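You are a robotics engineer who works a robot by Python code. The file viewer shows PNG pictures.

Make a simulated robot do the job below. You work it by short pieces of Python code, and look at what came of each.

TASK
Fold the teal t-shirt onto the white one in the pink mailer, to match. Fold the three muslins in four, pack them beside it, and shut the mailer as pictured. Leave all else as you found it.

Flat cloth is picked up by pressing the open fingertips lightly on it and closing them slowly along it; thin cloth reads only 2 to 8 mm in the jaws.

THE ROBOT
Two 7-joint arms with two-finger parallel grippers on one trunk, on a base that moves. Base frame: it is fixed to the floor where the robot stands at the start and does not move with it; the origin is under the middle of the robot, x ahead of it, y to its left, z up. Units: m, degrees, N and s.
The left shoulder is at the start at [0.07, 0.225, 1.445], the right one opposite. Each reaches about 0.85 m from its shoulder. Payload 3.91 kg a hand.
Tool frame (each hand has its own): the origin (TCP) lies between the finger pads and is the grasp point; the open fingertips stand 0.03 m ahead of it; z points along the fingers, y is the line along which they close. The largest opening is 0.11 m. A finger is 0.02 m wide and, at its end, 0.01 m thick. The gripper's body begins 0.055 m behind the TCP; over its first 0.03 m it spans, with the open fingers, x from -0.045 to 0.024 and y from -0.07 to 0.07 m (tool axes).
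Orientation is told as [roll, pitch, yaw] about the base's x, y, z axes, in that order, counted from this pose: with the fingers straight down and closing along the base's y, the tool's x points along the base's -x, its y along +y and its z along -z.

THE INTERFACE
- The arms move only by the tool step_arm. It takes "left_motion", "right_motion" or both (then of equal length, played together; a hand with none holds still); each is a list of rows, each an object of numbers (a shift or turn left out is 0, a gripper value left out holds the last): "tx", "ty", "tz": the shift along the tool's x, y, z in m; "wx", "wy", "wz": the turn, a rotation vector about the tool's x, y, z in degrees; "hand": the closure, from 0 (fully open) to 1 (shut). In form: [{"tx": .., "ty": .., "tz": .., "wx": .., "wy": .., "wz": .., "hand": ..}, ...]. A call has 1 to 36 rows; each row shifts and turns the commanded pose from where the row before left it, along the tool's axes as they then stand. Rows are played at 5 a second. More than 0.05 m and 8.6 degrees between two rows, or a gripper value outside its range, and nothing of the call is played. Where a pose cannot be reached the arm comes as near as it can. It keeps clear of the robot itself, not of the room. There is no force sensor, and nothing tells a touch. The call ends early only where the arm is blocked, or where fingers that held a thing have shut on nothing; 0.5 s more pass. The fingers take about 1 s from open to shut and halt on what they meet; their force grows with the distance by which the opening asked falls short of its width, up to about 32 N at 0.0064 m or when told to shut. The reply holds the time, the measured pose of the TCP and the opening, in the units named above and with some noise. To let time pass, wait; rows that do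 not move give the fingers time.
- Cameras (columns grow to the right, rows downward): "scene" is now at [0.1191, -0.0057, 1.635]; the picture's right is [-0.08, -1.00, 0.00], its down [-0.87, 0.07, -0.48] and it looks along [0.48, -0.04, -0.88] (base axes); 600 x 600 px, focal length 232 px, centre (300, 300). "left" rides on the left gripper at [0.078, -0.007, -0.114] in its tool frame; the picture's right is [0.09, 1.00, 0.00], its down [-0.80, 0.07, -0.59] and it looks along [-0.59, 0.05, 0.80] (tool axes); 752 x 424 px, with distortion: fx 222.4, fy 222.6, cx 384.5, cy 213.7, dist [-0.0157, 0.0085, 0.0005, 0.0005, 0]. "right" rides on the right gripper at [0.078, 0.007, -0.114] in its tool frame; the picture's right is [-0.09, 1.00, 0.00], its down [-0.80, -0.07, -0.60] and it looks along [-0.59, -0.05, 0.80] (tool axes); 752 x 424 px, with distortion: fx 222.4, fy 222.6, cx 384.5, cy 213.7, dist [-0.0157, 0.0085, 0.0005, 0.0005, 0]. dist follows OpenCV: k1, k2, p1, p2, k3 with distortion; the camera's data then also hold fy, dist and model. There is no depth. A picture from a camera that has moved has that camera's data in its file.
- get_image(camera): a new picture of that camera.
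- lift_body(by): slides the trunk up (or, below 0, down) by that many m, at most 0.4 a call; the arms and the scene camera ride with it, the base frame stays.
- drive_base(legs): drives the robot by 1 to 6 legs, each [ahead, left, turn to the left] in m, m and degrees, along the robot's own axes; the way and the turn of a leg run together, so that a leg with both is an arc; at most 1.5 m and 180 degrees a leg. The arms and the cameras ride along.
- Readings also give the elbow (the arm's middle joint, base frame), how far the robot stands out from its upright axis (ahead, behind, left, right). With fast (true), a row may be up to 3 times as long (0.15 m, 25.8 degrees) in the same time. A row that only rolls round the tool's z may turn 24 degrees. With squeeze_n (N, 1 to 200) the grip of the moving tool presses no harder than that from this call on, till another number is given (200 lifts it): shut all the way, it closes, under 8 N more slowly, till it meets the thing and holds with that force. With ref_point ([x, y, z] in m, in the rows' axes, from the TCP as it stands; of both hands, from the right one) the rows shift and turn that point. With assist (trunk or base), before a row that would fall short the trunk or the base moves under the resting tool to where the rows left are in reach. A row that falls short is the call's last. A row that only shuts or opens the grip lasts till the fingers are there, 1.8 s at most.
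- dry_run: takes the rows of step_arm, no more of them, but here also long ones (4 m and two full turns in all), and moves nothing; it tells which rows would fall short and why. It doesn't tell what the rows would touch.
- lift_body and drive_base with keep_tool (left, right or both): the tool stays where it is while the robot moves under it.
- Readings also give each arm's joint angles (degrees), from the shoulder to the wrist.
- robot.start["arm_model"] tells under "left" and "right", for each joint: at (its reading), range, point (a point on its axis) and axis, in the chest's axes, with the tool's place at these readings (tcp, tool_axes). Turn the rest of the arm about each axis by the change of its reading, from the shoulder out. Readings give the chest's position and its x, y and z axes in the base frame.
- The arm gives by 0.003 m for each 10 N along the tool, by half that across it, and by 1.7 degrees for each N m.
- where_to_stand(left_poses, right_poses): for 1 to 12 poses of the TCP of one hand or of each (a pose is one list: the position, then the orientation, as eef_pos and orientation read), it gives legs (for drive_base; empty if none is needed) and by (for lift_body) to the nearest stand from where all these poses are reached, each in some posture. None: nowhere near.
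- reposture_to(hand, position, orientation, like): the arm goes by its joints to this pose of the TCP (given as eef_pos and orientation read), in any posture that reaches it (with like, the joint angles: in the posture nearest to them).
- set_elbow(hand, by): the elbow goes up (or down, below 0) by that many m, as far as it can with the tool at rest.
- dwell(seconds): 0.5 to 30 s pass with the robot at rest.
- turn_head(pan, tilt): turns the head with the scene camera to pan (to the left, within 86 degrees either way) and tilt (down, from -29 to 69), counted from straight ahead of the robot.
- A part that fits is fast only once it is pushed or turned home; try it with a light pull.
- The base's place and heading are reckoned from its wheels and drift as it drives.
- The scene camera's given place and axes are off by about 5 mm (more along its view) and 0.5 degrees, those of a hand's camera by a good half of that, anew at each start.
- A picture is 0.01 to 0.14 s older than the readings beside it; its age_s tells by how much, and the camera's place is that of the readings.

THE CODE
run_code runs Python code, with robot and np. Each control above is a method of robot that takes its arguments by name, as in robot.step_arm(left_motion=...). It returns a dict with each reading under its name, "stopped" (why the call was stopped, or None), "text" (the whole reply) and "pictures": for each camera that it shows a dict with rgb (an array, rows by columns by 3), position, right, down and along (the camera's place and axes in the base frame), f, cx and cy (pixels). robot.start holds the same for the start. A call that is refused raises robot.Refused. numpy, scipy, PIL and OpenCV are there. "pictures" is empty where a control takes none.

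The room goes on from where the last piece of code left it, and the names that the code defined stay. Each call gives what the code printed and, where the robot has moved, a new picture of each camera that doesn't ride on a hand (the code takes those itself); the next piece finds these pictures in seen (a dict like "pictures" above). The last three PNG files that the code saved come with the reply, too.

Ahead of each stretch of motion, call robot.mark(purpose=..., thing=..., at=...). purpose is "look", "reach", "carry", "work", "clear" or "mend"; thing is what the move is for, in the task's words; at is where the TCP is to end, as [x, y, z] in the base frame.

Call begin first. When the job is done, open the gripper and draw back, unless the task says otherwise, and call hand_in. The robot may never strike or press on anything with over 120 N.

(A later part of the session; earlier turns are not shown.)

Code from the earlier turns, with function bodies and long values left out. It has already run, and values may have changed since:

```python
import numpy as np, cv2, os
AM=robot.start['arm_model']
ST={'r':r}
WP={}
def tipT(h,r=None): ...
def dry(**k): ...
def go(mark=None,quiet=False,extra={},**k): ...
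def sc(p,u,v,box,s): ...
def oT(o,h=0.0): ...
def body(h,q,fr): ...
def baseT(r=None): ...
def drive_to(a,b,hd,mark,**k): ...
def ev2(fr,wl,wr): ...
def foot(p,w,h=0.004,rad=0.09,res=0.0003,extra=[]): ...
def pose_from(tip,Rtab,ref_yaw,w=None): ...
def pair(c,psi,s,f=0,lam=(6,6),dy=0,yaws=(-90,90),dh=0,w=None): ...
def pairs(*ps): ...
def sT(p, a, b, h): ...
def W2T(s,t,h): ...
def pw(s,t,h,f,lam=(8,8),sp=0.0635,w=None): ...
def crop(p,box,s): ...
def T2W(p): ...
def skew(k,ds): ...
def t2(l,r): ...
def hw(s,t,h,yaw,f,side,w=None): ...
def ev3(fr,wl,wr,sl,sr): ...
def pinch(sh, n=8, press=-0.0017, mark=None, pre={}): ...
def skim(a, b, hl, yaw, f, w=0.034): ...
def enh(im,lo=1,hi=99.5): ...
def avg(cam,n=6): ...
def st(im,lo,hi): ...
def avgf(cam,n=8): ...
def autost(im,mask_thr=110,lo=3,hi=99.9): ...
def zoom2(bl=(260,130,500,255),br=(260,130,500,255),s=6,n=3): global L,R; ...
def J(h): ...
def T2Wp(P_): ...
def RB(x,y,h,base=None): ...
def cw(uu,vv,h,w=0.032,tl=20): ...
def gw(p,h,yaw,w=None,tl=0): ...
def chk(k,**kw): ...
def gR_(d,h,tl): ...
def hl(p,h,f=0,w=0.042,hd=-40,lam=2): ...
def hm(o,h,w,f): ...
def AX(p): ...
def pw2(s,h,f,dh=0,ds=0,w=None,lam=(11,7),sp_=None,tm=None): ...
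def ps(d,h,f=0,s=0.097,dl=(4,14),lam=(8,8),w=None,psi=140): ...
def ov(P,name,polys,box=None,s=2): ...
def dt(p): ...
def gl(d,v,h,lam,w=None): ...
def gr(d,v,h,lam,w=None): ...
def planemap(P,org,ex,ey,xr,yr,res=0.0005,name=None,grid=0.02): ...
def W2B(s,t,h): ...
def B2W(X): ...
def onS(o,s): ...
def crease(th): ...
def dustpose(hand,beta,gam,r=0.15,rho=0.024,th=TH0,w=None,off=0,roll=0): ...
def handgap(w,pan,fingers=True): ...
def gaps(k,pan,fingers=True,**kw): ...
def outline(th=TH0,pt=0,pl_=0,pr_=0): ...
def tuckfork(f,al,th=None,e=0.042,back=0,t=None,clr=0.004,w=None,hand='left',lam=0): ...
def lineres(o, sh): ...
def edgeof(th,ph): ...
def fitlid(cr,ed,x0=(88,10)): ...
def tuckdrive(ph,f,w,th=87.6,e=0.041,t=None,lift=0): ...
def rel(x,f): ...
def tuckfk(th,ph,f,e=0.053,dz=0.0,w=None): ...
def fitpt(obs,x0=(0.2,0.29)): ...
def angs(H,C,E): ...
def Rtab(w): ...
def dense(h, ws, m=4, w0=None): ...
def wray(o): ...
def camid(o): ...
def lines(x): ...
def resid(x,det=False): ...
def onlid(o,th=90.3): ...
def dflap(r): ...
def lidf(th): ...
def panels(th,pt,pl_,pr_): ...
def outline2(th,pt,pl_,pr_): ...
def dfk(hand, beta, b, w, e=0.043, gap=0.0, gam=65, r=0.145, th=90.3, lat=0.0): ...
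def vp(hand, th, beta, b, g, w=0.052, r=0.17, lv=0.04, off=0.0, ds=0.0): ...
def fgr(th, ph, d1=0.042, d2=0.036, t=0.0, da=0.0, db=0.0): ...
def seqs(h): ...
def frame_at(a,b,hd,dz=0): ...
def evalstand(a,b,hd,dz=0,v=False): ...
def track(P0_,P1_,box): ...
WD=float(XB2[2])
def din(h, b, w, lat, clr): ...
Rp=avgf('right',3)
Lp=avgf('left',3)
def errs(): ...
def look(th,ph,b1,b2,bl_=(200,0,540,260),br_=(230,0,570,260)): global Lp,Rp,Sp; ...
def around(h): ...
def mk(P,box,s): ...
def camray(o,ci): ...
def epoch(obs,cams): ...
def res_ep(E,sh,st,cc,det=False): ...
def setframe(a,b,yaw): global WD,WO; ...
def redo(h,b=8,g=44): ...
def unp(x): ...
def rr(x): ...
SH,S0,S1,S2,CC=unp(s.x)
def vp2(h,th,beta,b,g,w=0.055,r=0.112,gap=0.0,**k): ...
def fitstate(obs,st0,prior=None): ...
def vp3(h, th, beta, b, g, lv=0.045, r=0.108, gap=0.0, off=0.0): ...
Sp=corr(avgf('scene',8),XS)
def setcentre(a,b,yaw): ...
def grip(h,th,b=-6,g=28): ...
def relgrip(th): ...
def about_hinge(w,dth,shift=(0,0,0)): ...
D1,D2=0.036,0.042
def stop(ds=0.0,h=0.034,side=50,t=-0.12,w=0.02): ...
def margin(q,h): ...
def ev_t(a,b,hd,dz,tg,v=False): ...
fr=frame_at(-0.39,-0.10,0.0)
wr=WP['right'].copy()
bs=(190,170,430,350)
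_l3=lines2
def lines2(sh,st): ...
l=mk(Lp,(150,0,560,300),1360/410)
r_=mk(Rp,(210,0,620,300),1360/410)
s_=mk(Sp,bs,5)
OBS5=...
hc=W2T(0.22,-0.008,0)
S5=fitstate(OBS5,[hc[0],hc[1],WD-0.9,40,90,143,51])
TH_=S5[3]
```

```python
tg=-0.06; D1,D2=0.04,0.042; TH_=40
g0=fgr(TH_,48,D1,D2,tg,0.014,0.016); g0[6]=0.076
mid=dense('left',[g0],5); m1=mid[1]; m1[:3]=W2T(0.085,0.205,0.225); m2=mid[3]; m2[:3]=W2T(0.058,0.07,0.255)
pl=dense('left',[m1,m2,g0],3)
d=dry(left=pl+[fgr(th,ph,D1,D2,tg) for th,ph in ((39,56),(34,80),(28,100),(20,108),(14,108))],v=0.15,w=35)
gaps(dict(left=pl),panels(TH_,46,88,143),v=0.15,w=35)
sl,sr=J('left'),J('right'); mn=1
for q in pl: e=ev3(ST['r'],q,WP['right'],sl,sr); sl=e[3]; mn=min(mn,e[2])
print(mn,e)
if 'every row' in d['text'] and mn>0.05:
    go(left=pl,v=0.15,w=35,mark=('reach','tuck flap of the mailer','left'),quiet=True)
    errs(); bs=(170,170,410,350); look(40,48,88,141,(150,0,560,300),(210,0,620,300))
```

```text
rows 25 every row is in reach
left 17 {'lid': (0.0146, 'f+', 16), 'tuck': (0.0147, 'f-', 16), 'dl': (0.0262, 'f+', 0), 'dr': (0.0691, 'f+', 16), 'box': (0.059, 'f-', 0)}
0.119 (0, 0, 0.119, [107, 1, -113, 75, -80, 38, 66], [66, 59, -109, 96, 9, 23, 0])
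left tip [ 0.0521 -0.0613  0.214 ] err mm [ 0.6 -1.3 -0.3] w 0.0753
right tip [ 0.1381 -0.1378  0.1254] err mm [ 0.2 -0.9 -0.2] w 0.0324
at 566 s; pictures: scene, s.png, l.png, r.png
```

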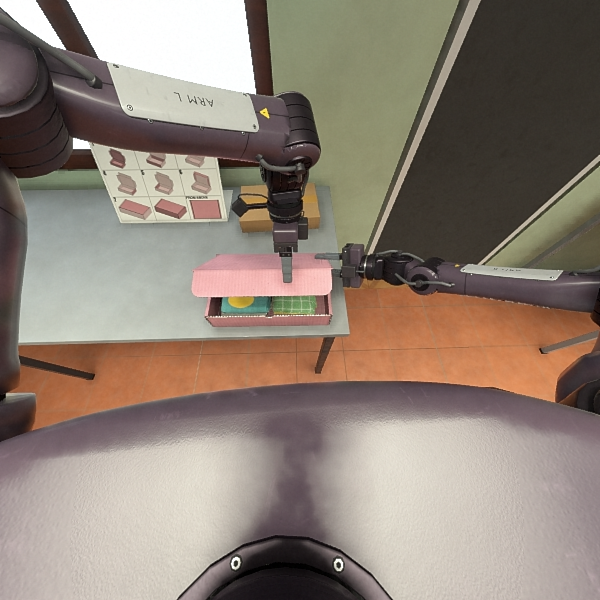

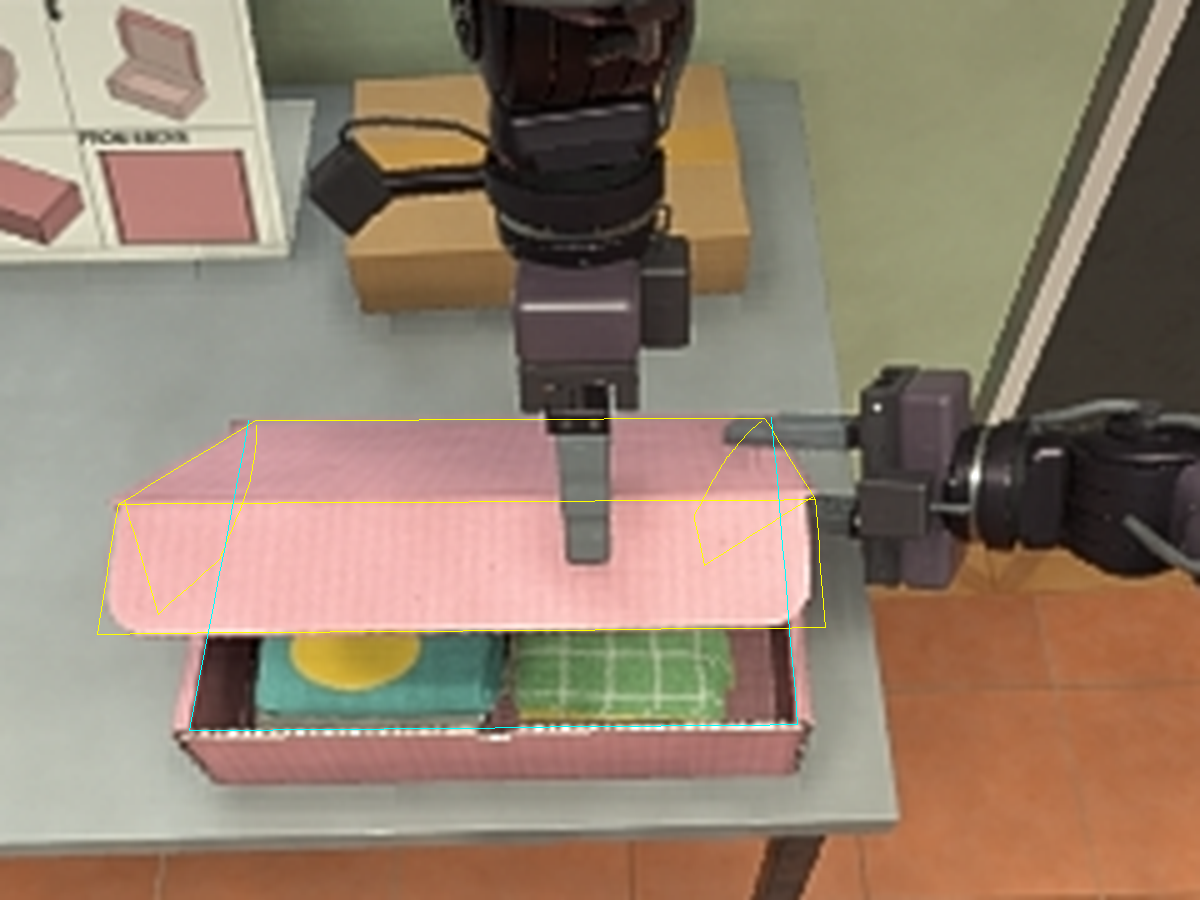

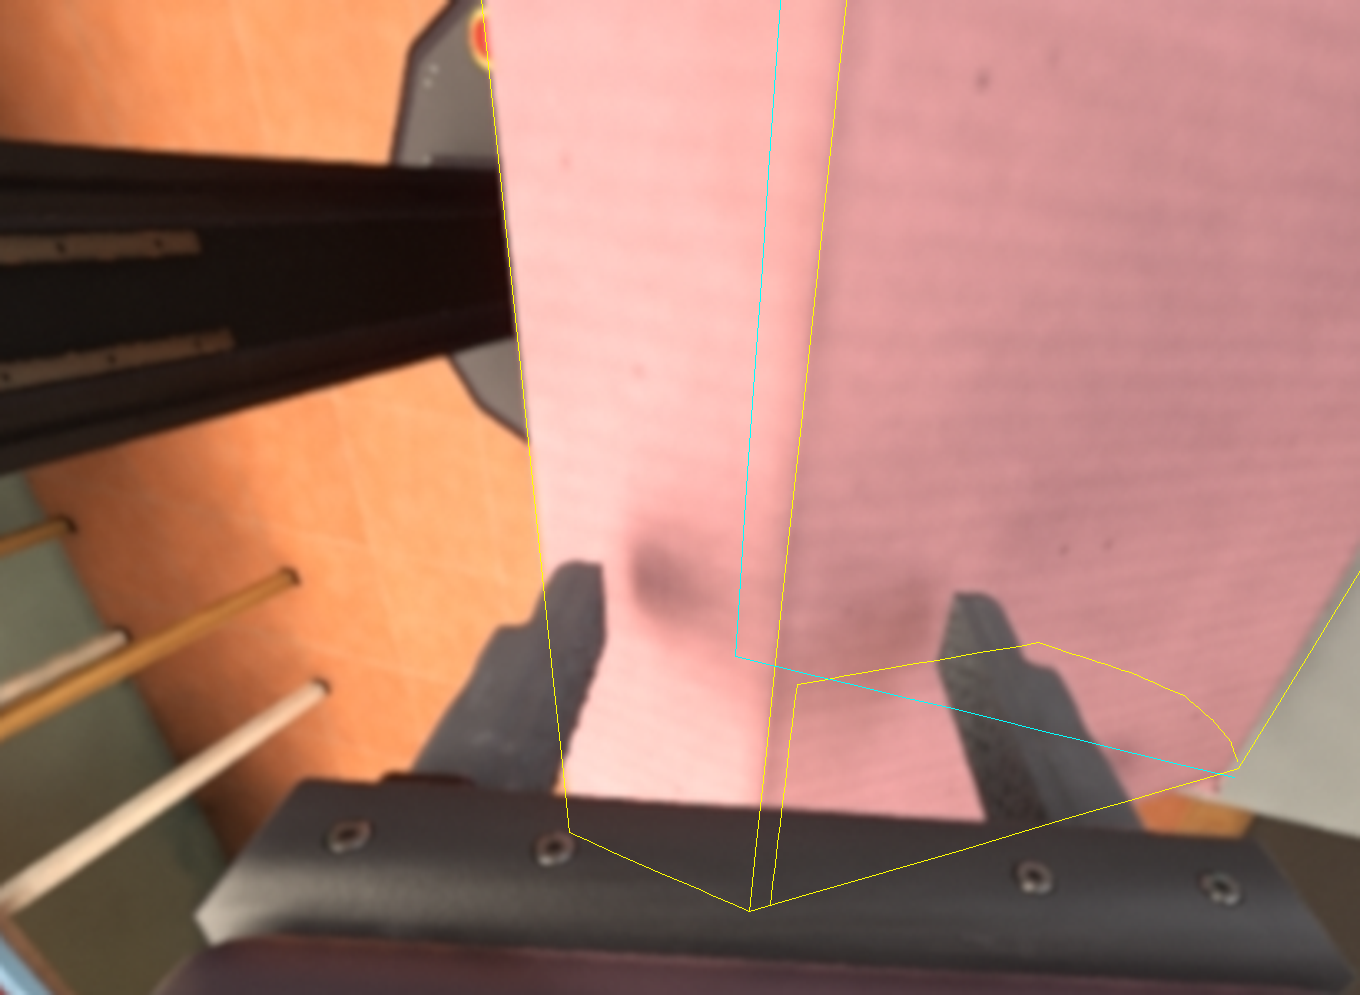

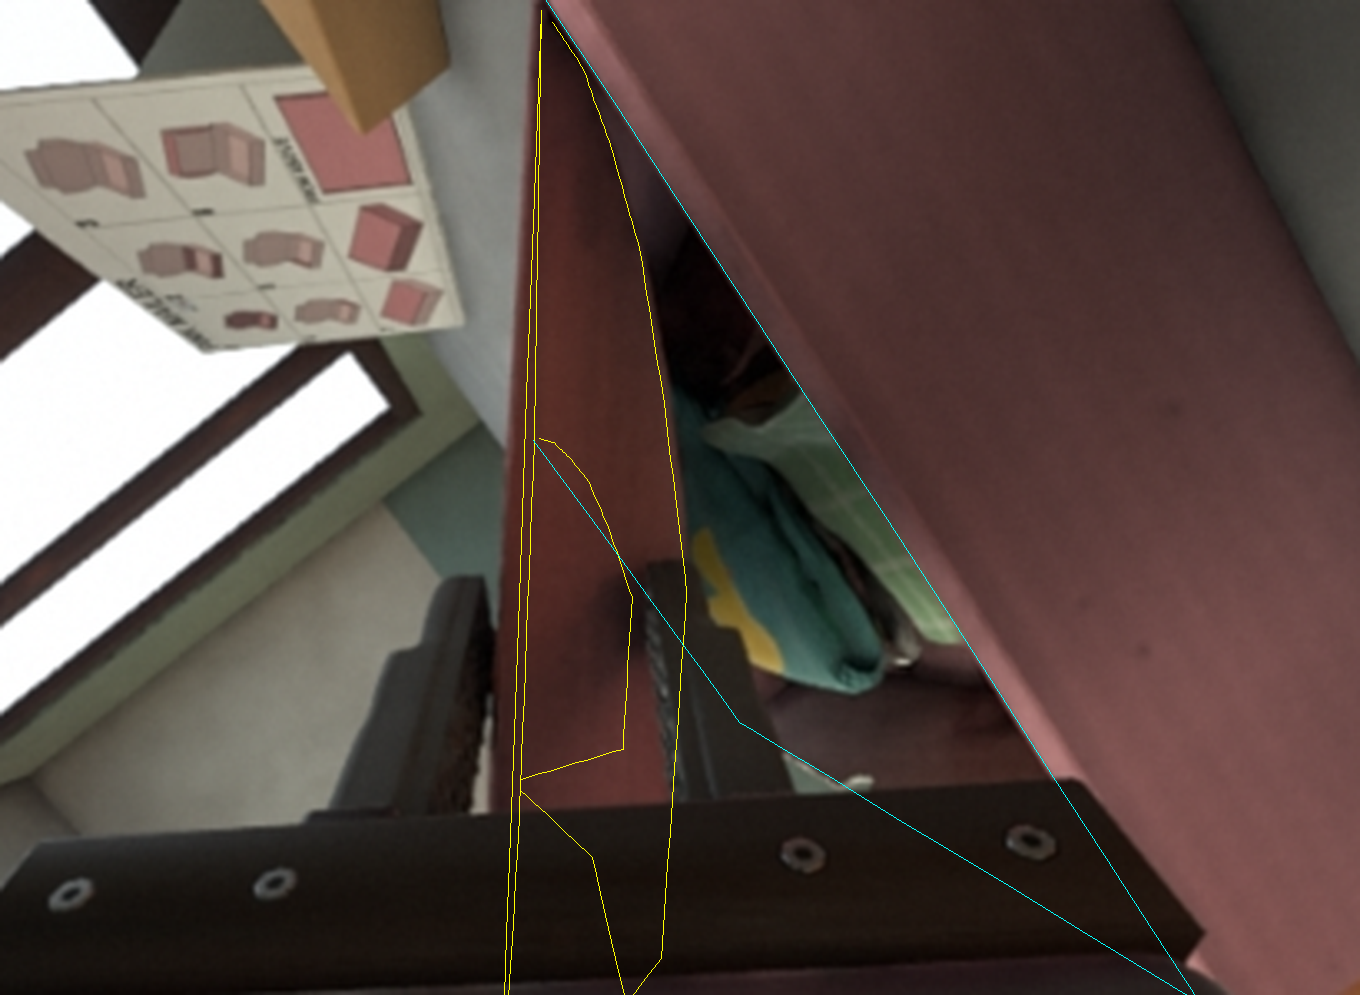

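```python
WP['left'][6]=0.0753
pl=[fgr(40,50,D1,D2,tg),fgr(39.5,61,D1,D2,tg)]
print([np.round(x[3:],3) for x in pl])
try: go(left=pl,v=0.04,w=14,mark=('reach','tuck flap of the mailer','left'),quiet=True)
except RuntimeError as e: print(e)
errs(); look(39.5,61,88,141,(150,0,560,300),(210,0,620,300))
WP['right'][6]=0.0325; TH_=39.6
rr_=[vp3('right',TH_,126,-7,28,lv=0.044,r=0.098,gap=0.001),vp3('right',TH_,108,-8,28,lv=0.042,r=0.103,gap=0.002),vp3('right',TH_,90,-10,28,lv=0.039,r=0.108,gap=0.003)]
x=vp3('right',TH_,90,-12,28,lv=0.036,r=0.112,gap=0.009,off=0.04); x[6]=rr_[-1][6]; rr_.append(x)
print(T2W(WP['right'][:3]))
for q,be in zip(rr_,(126,108,90,88)): print(T2W(q[:3]),np.round(q[3:],3),{k:(round(v[0],4),v[1]) for k,v in handgap(q,panels(TH_,61,88,be)).items() if k!='dl'})
s2=stop(ds=0.018,h=0.05,t=-0.15); s3=stop(ds=0.0)
mid=dense('right',[s2],3,rr_[-1]); m1=mid[0]; m1[:3]=W2T(0.20,-0.222,0.118); m2=mid[1]; m2[:3]=W2T(0.255,-0.20,0.08)
pr=dense('right',[m1,m2,s2,s3],2,rr_[-1])
d=dry(right=rr_+pr,v=0.1,w=30)
for q in pr: print(T2W(q[:3]),np.round(q[3:],3),{k:(round(v[0],4),v[1]) for k,v in handgap(q,panels(TH_,61,88,88)).items() if k in('lid','dr','box')})
```

```text
[array([-94.355, -14.317,   1.114,   0.076]), array([-94.449,  -8.169,   0.64 ,   0.072])]
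left tip [ 0.048  -0.0613  0.1953] err mm [-0.1 -1.3  0.4] w 0.0725
right tip [ 0.1377 -0.1384  0.1246] err mm [-0.2 -1.5 -1. ] w 0.0324
[ 0.1379 -0.1369  0.1256]
[ 0.1342 -0.1408  0.1236] [97.863 43.362 58.288  0.042] {'lid': (0.0042, 'f-'), 'tuck': (0.0496, 'rail'), 'dr': (0.0012, 'f+'), 'box': (0.0214, 'g+')}
[ 0.1296 -0.1543  0.126 ] [99.741 41.706 58.153  0.046] {'lid': (0.0054, 'f-'), 'tuck': (0.0544, 'rail'), 'dr': (0.0007, 'f+'), 'box': (0.0209, 'f+')}
[ 0.127  -0.1673  0.1306] [103.446  38.443  57.798   0.045] {'lid': (0.0061, 'f-'), 'tuck': (0.0616, 'rail'), 'dr': (0.0013, 'f+'), 'box': (0.0253, 'f+')}
[ 0.1268 -0.2061  0.1367] [107.067  35.267  57.333   0.045] {'lid': (0.033, 'f-'), 'tuck': (0.0954, 'rail'), 'dr': (0.033, 'f-'), 'box': (0.0491, 'f+')}
rows 19 every row is in reach
[ 0.1658 -0.219   0.1293] [119.03   29.233  57.588   0.041] {'lid': (0.0503, 'f-'), 'dr': (0.0503, 'f-'), 'box': (0.0559, 'f+')}
[ 0.2   -0.222  0.118] [130.95   23.246  57.166   0.037] {'lid': (0.0577, 'f-'), 'dr': (0.0577, 'f-'), 'box': (0.0549, 'f+')}
[ 0.2354 -0.2136  0.1001] [142.496  17.656  56.096   0.032] {'lid': (0.0545, 'f+'), 'dr': (0.0546, 'f+'), 'box': (0.0413, 'f+')}
[ 0.255 -0.2    0.08 ] [153.422  12.729  54.447   0.028] {'lid': (0.0427, 'f-'), 'dr': (0.0427, 'f-'), 'box': (0.032, 'f+')}
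[ 0.2538 -0.1765  0.0634] [163.605   8.609  52.312   0.023] {'lid': (0.0255, 'f-'), 'dr': (0.0255, 'f-'), 'box': (0.0197, 'f+')}
[ 0.252 -0.15   0.05 ] [173.028   5.335  49.79    0.02 ] {'lid': (0.0191, 'g-'), 'dr': (0.0191, 'g-'), 'box': (0.016, 'g+')}
[ 0.2458 -0.1327  0.0405] [173.028   5.335  49.79    0.02 ] {'lid': (0.0128, 'g-'), 'dr': (0.014, 'g-'), 'box': (0.0098, 'g+')}
[ 0.234 -0.12   0.034] [173.028   5.335  49.79    0.02 ] {'lid': (0.001, 'g-'), 'dr': (0.0073, 'rail'), 'box': (0.0, 'g+')}
at 568 s; pictures: scene, s.png, l.png, r.png
```

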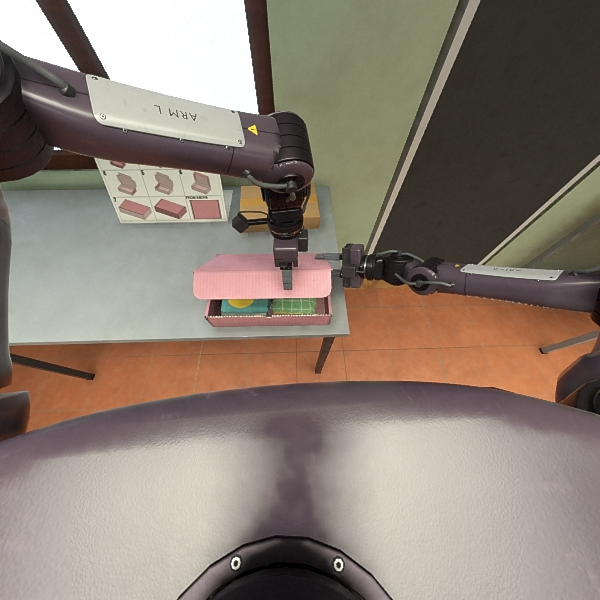

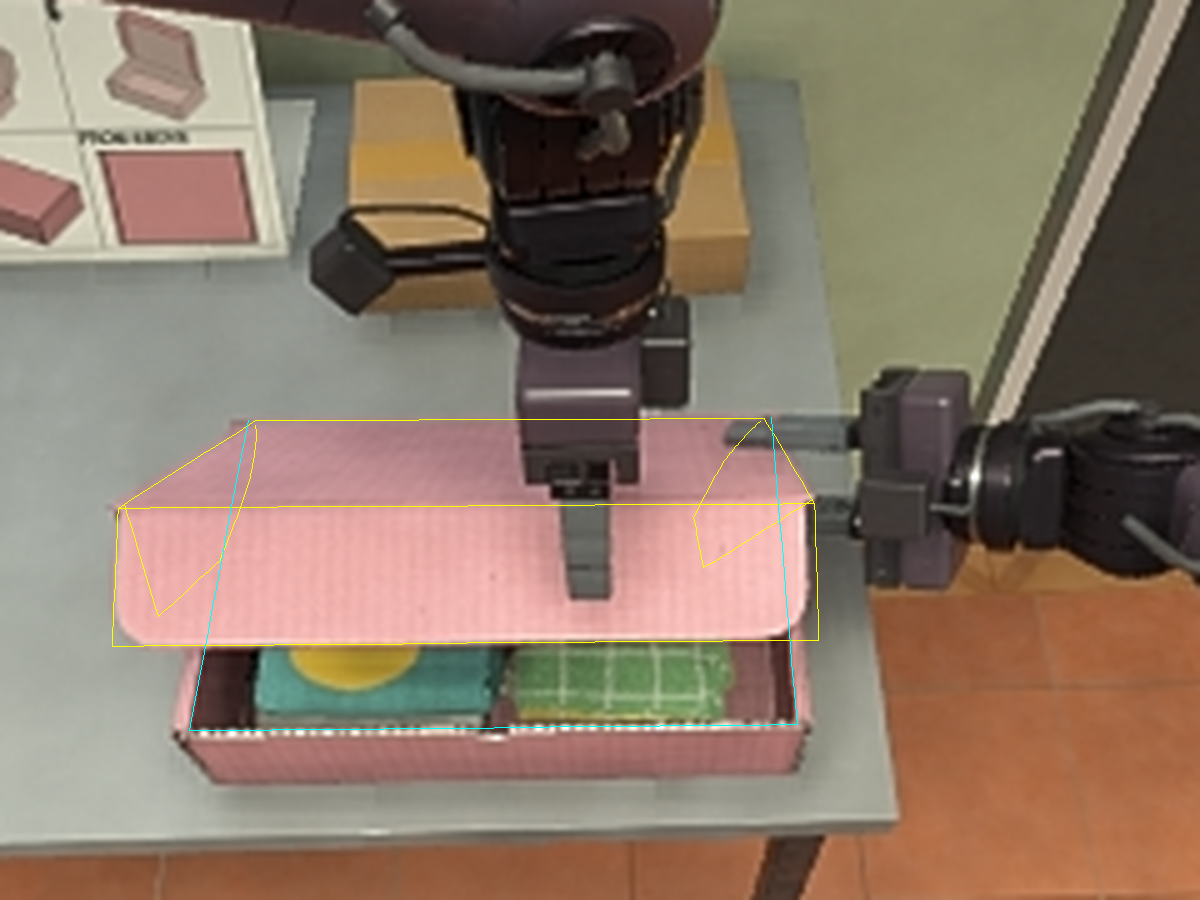

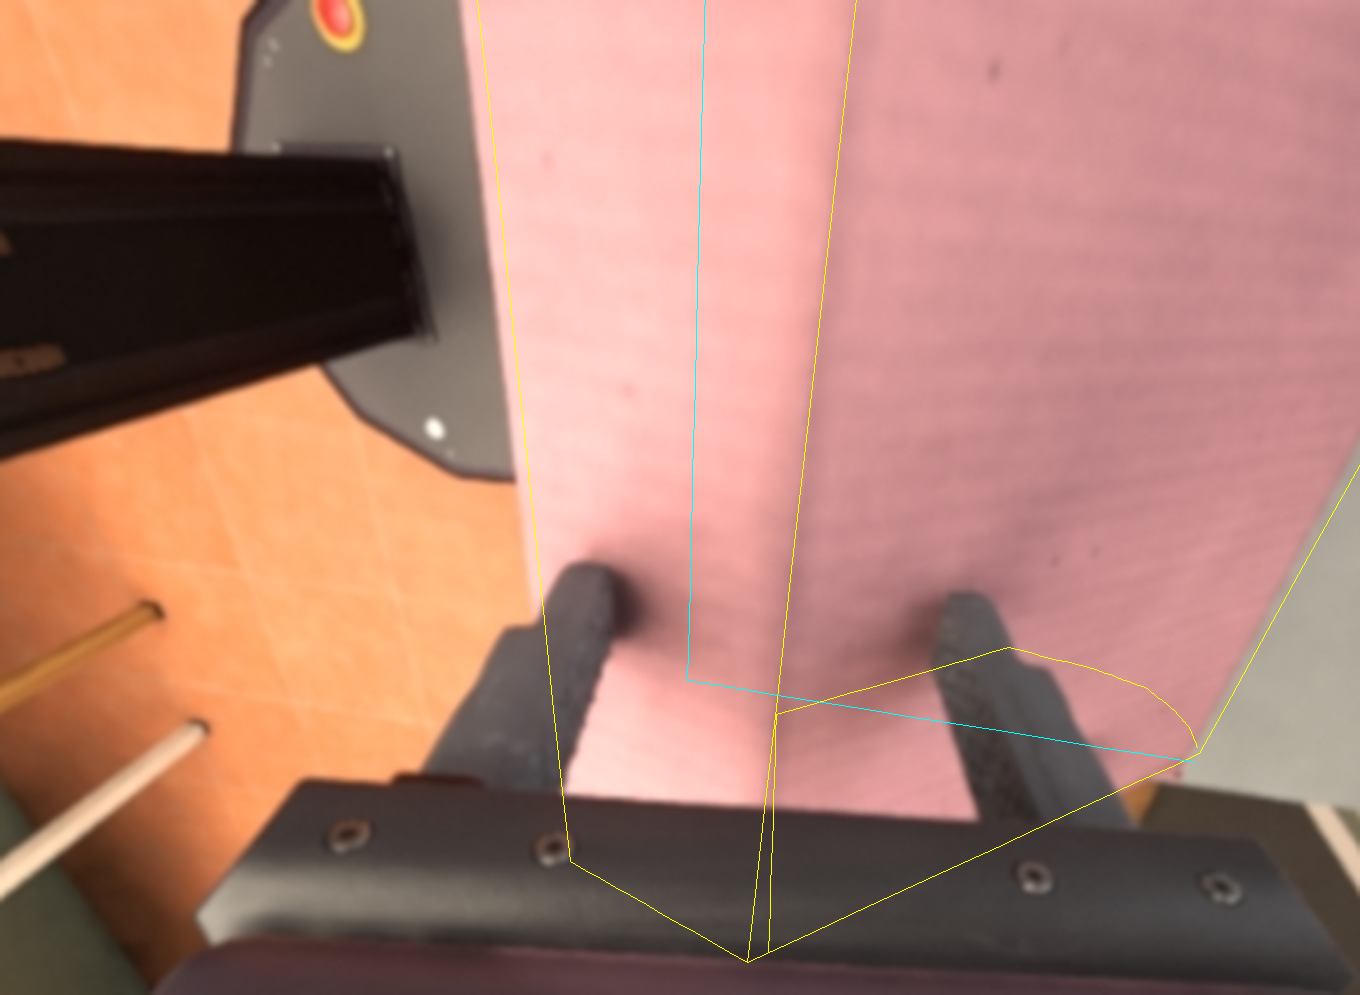

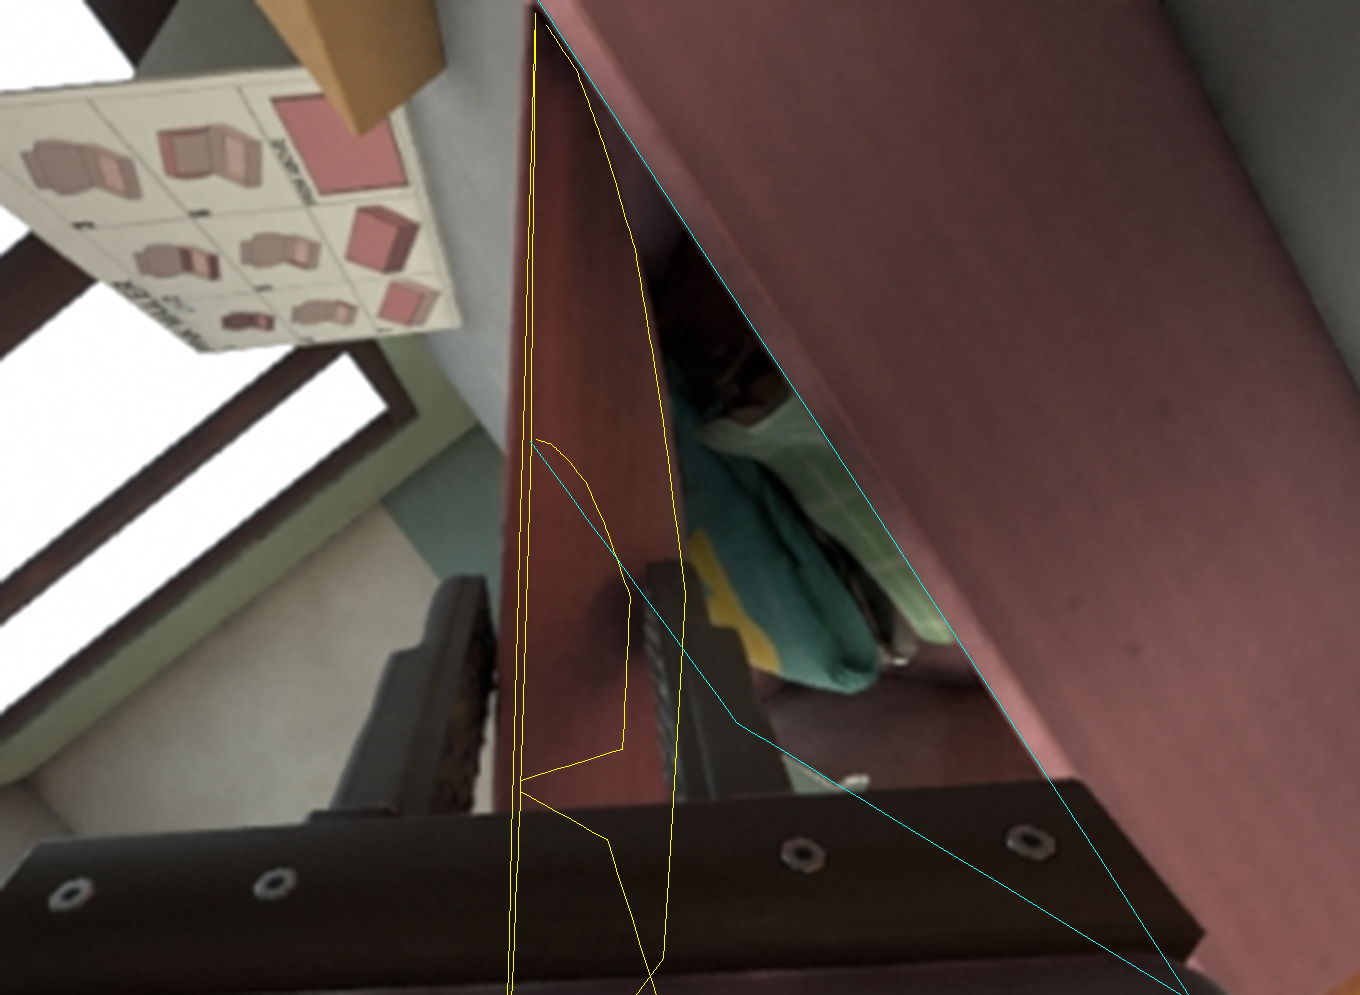

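```python
def stop(ds=0.0,h=0.034,side=46,t=-0.112,w=0.024,fwd=-7):
    x=hw(0.2235+0.0105+ds,t,h,180,fwd,side,w); x[3]+=360*round((WP['right'][3]-x[3])/360); return x
s2=stop(ds=0.013,h=0.04,t=-0.122); s3=stop()
mid=dense('right',[s2],3,rr_[-1]); m1=mid[0]; m1[:3]=W2T(0.20,-0.218,0.118); m2=mid[1]; m2[:3]=W2T(0.255,-0.19,0.082)
pr=dense('right',[m1,m2,s2],2,rr_[-1])
d=dry(right=rr_+pr+[s3],v=0.1,w=30); sl,sr=J('left'),J('right')
for q in pr+[s3]:
    e=ev3(ST['r'],WP['left'],q,sl,sr); sr=e[4]; B_=body('right',np.array(sr,float),ST['r'])
    car=min(np.linalg.norm(np.maximum(0,np.maximum(np.array([0.385,-0.17,0])-T2W(p),T2W(p)-np.array([0.6,0.13,0.07]))))-r for p,r in zip(*B_))
    print(T2W(q[:3]),{k:(round(v[0],4),v[1]) for k,v in handgap(q,panels(TH_,61,88,88)).items() if k in('lid','dr','box')},e[1:3],e[4],'carton',round(car,3),'table',round((B_[0][:,2]-B_[1]).min(),3))
if 'every row' in d['text']:
    go(right=rr_[:3],v=0.035,w=14,mark=('clear','right dust flap of the mailer','right'),quiet=True,ease=False)
    go(right=rr_[3:]+pr,v=0.12,w=32,mark=('reach','rear wall of the mailer','right'),quiet=True)
    errs(); look(39.5,61,88,88,(150,0,560,300),(150,0,620,340))
```

```text
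rows 19 every row is in reach
[ 0.1658 -0.2167  0.1292] {'lid': (0.0483, 'f-'), 'dr': (0.0483, 'f-'), 'box': (0.0544, 'f+')} (0, 0.176) [80, 60, -115, 85, -7, 40, -2] carton 0.225 table 0.114
[ 0.2   -0.218  0.118] {'lid': (0.0548, 'f-'), 'dr': (0.0548, 'f-'), 'box': (0.0523, 'f+')} (0, 0.186) [81, 51, -118, 72, -8, 47, -6] carton 0.192 table 0.101
[ 0.2358 -0.2078  0.1018] {'lid': (0.05, 'f+'), 'dr': (0.05, 'f+'), 'box': (0.0374, 'f+')} (0, 0.194) [80, 39, -120, 56, -7, 55, -9] carton 0.149 table 0.094
[ 0.255 -0.19   0.082] {'lid': (0.0378, 'f+'), 'dr': (0.0378, 'f+'), 'box': (0.0248, 'f+')} (0, 0.193) [78, 29, -123, 42, -6, 60, -12] carton 0.118 table 0.081
[ 0.2525 -0.1629  0.0618] {'lid': (0.0255, 'f-'), 'dr': (0.027, 'f-'), 'box': (0.015, 'f+')} (0, 0.178) [76, 22, -127, 37, -5, 61, -15] carton 0.117 table 0.052
[ 0.247 -0.122  0.04 ] {'lid': (0.0179, 'g-'), 'dr': (0.0182, 'g+'), 'box': (0.0108, 'g+')} (0, 0.16) [74, 14, -130, 30, -4, 61, -17] carton 0.075 table 0.035
[ 0.234 -0.112  0.034] {'lid': (0.0057, 'g-'), 'dr': (0.006, 'g+'), 'box': (0.0, 'f+')} (0, 0.152) [76, 16, -130, 37, -4, 57, -17] carton 0.074 table 0.037
left tip [ 0.048  -0.0609  0.195 ] err mm [-0.1 -0.9  0.1] w 0.0725
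right tip [ 0.2477 -0.1226  0.0396] err mm [ 0.7 -0.6 -0.4] w 0.0234
at 573 s; pictures: scene, s.png, l.png, r.png
```

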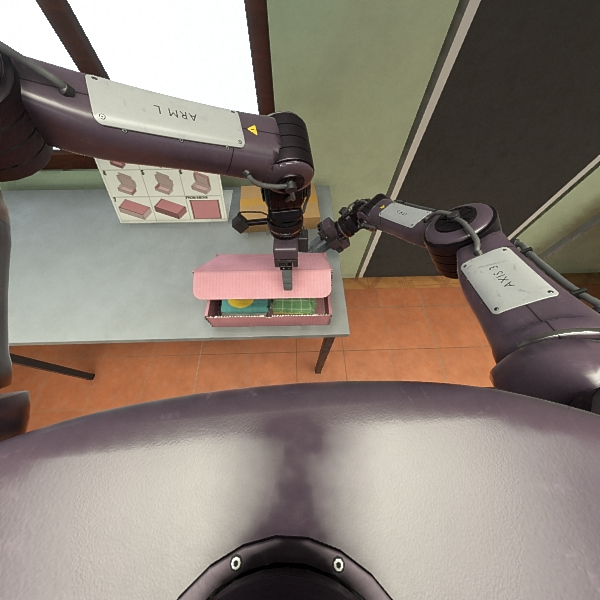

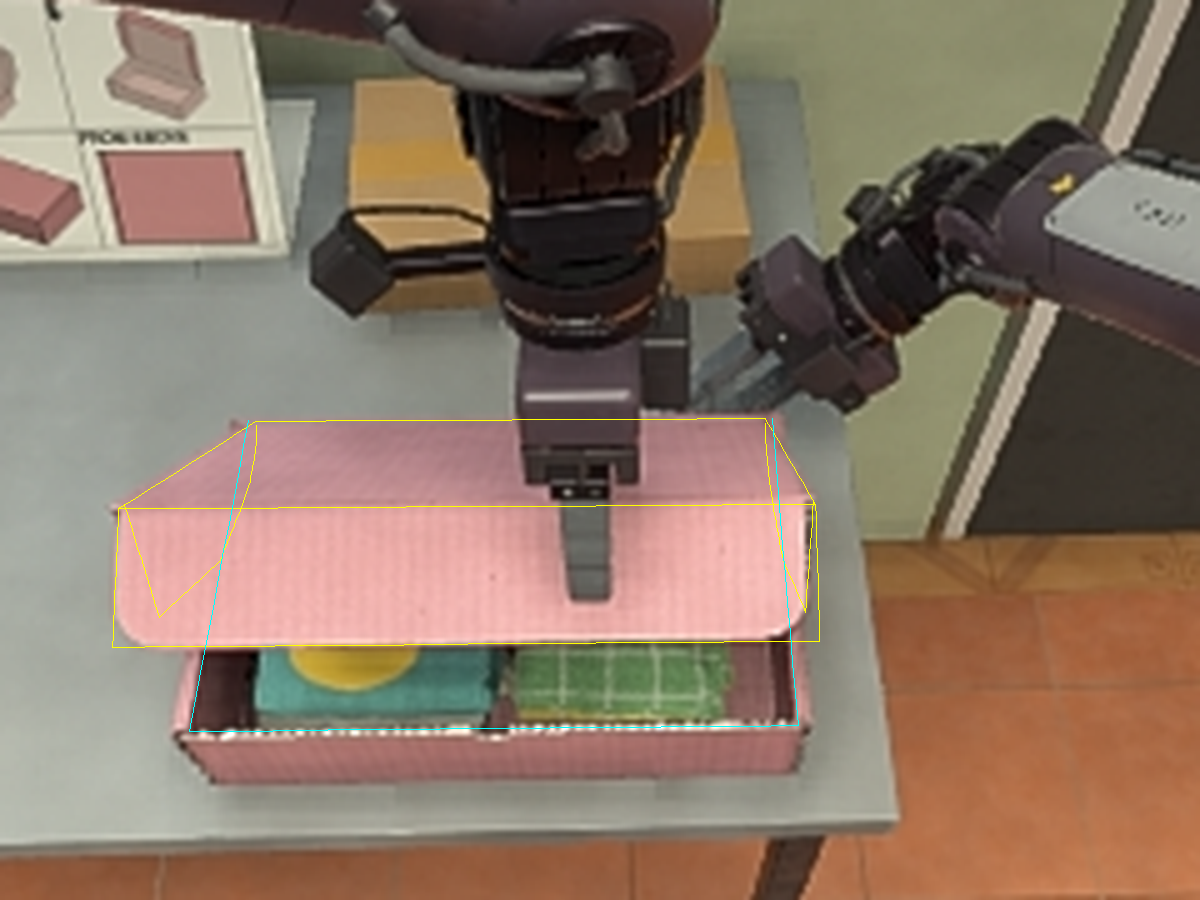

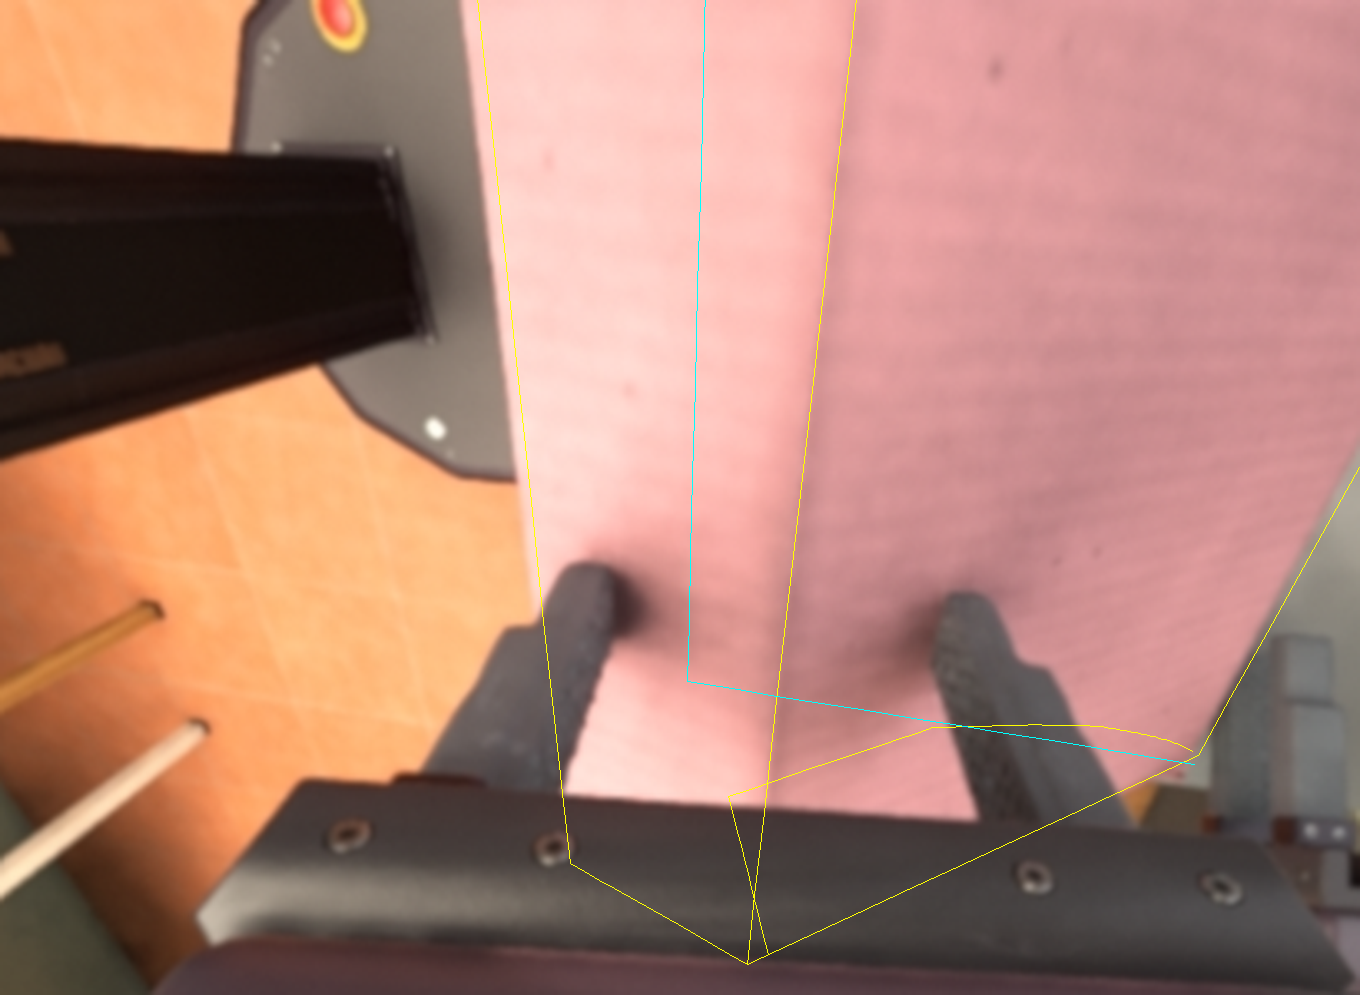

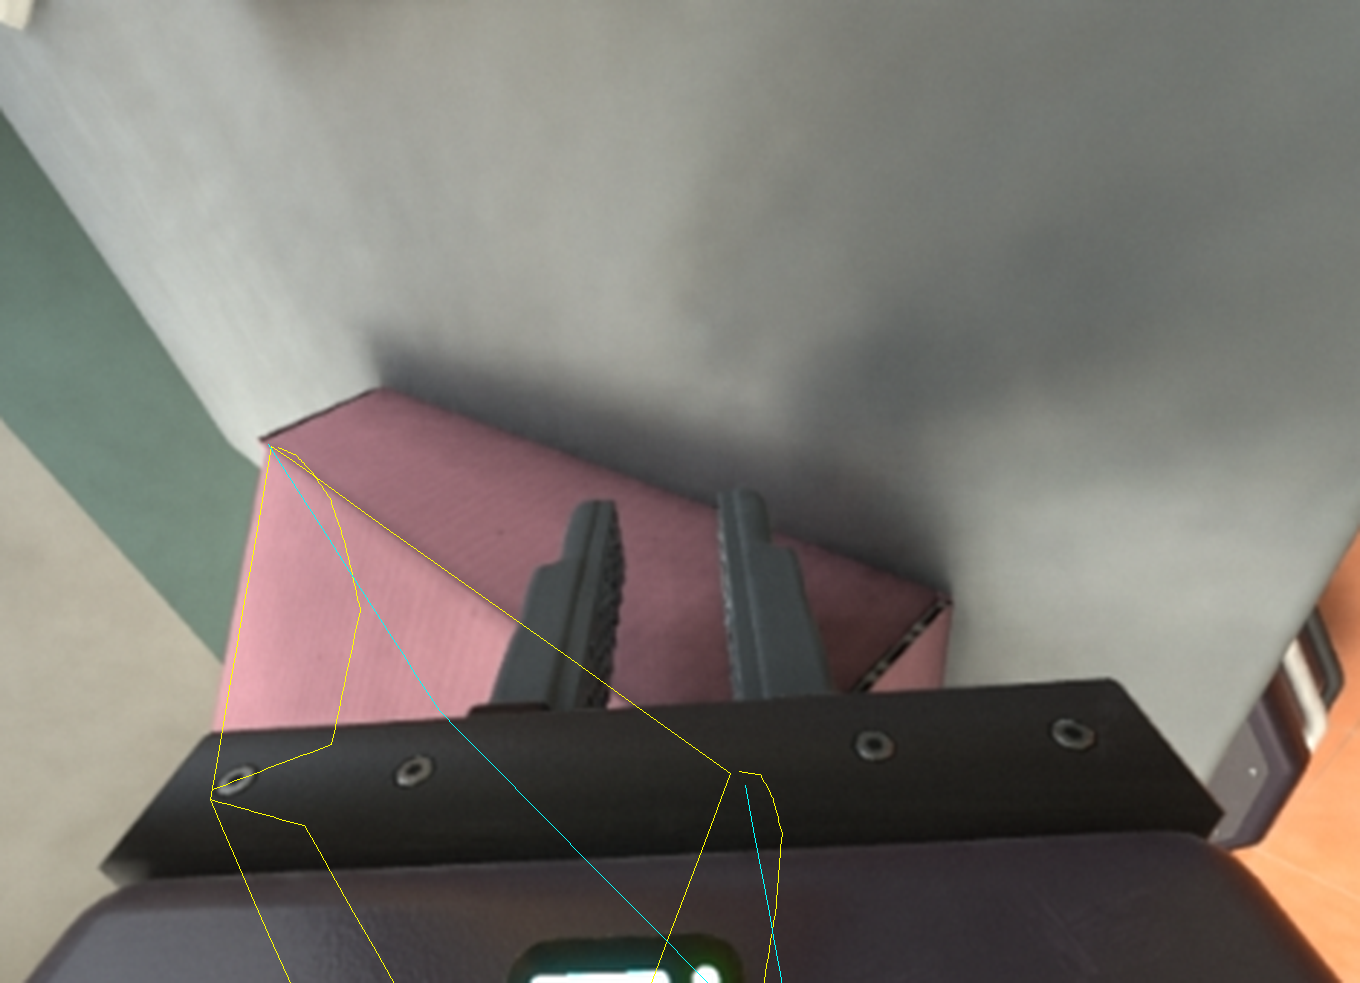

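```python
r_=mk(Rp,(150,0,620,340),1360/470)
def onh(o,ci,h=0.0):
    _,c,d,M=camray(o,ci); c=c+M@CC[ci,:3]; d=d+np.cross(M@CC[ci,3:],d); return T2W(c+d*(h-c[2])/d[2])
bw=[onh(o,1) for o in r_((385,388),(660,490),(945,598))]; print(bw)
sw=np.interp(-0.112,[bw[2][1],bw[1][1]],[bw[2][0],bw[1][0]]); print(sw)
ds=float(np.clip(sw-0.2235,-0.003,0.003))
go(right=[stop(ds=ds)],v=0.03,w=14,mark=('reach','rear wall of the mailer','right'),quiet=True)
pl=[fgr(38,74,D1,D2,tg),fgr(34,89,D1,D2,tg)]
WP['left'][6]=0.0725
try: go(left=pl,v=0.04,w=12,mark=('work','tuck flap of the mailer','left'),quiet=True)
except RuntimeError as e: print(e)
errs(); print(WP['left'][6]); look(34,89,88,88,(150,0,560,300),(150,0,620,340))
```

```text
[array([ 0.2206,  0.1747, -0.    ]), array([ 0.2222, -0.0681,  0.    ]), array([ 0.2224, -0.175 ,  0.    ])]
0.2222821328344247
left tip [ 0.0426 -0.0606  0.1703] err mm [-1.  -0.6  0.3] w 0.062
right tip [ 0.234  -0.1129  0.0341] err mm [ 1.2 -0.9  0.1] w 0.0234
0.060605478983411856
at 577 s; pictures: scene, s.png, l.png, r.png
```

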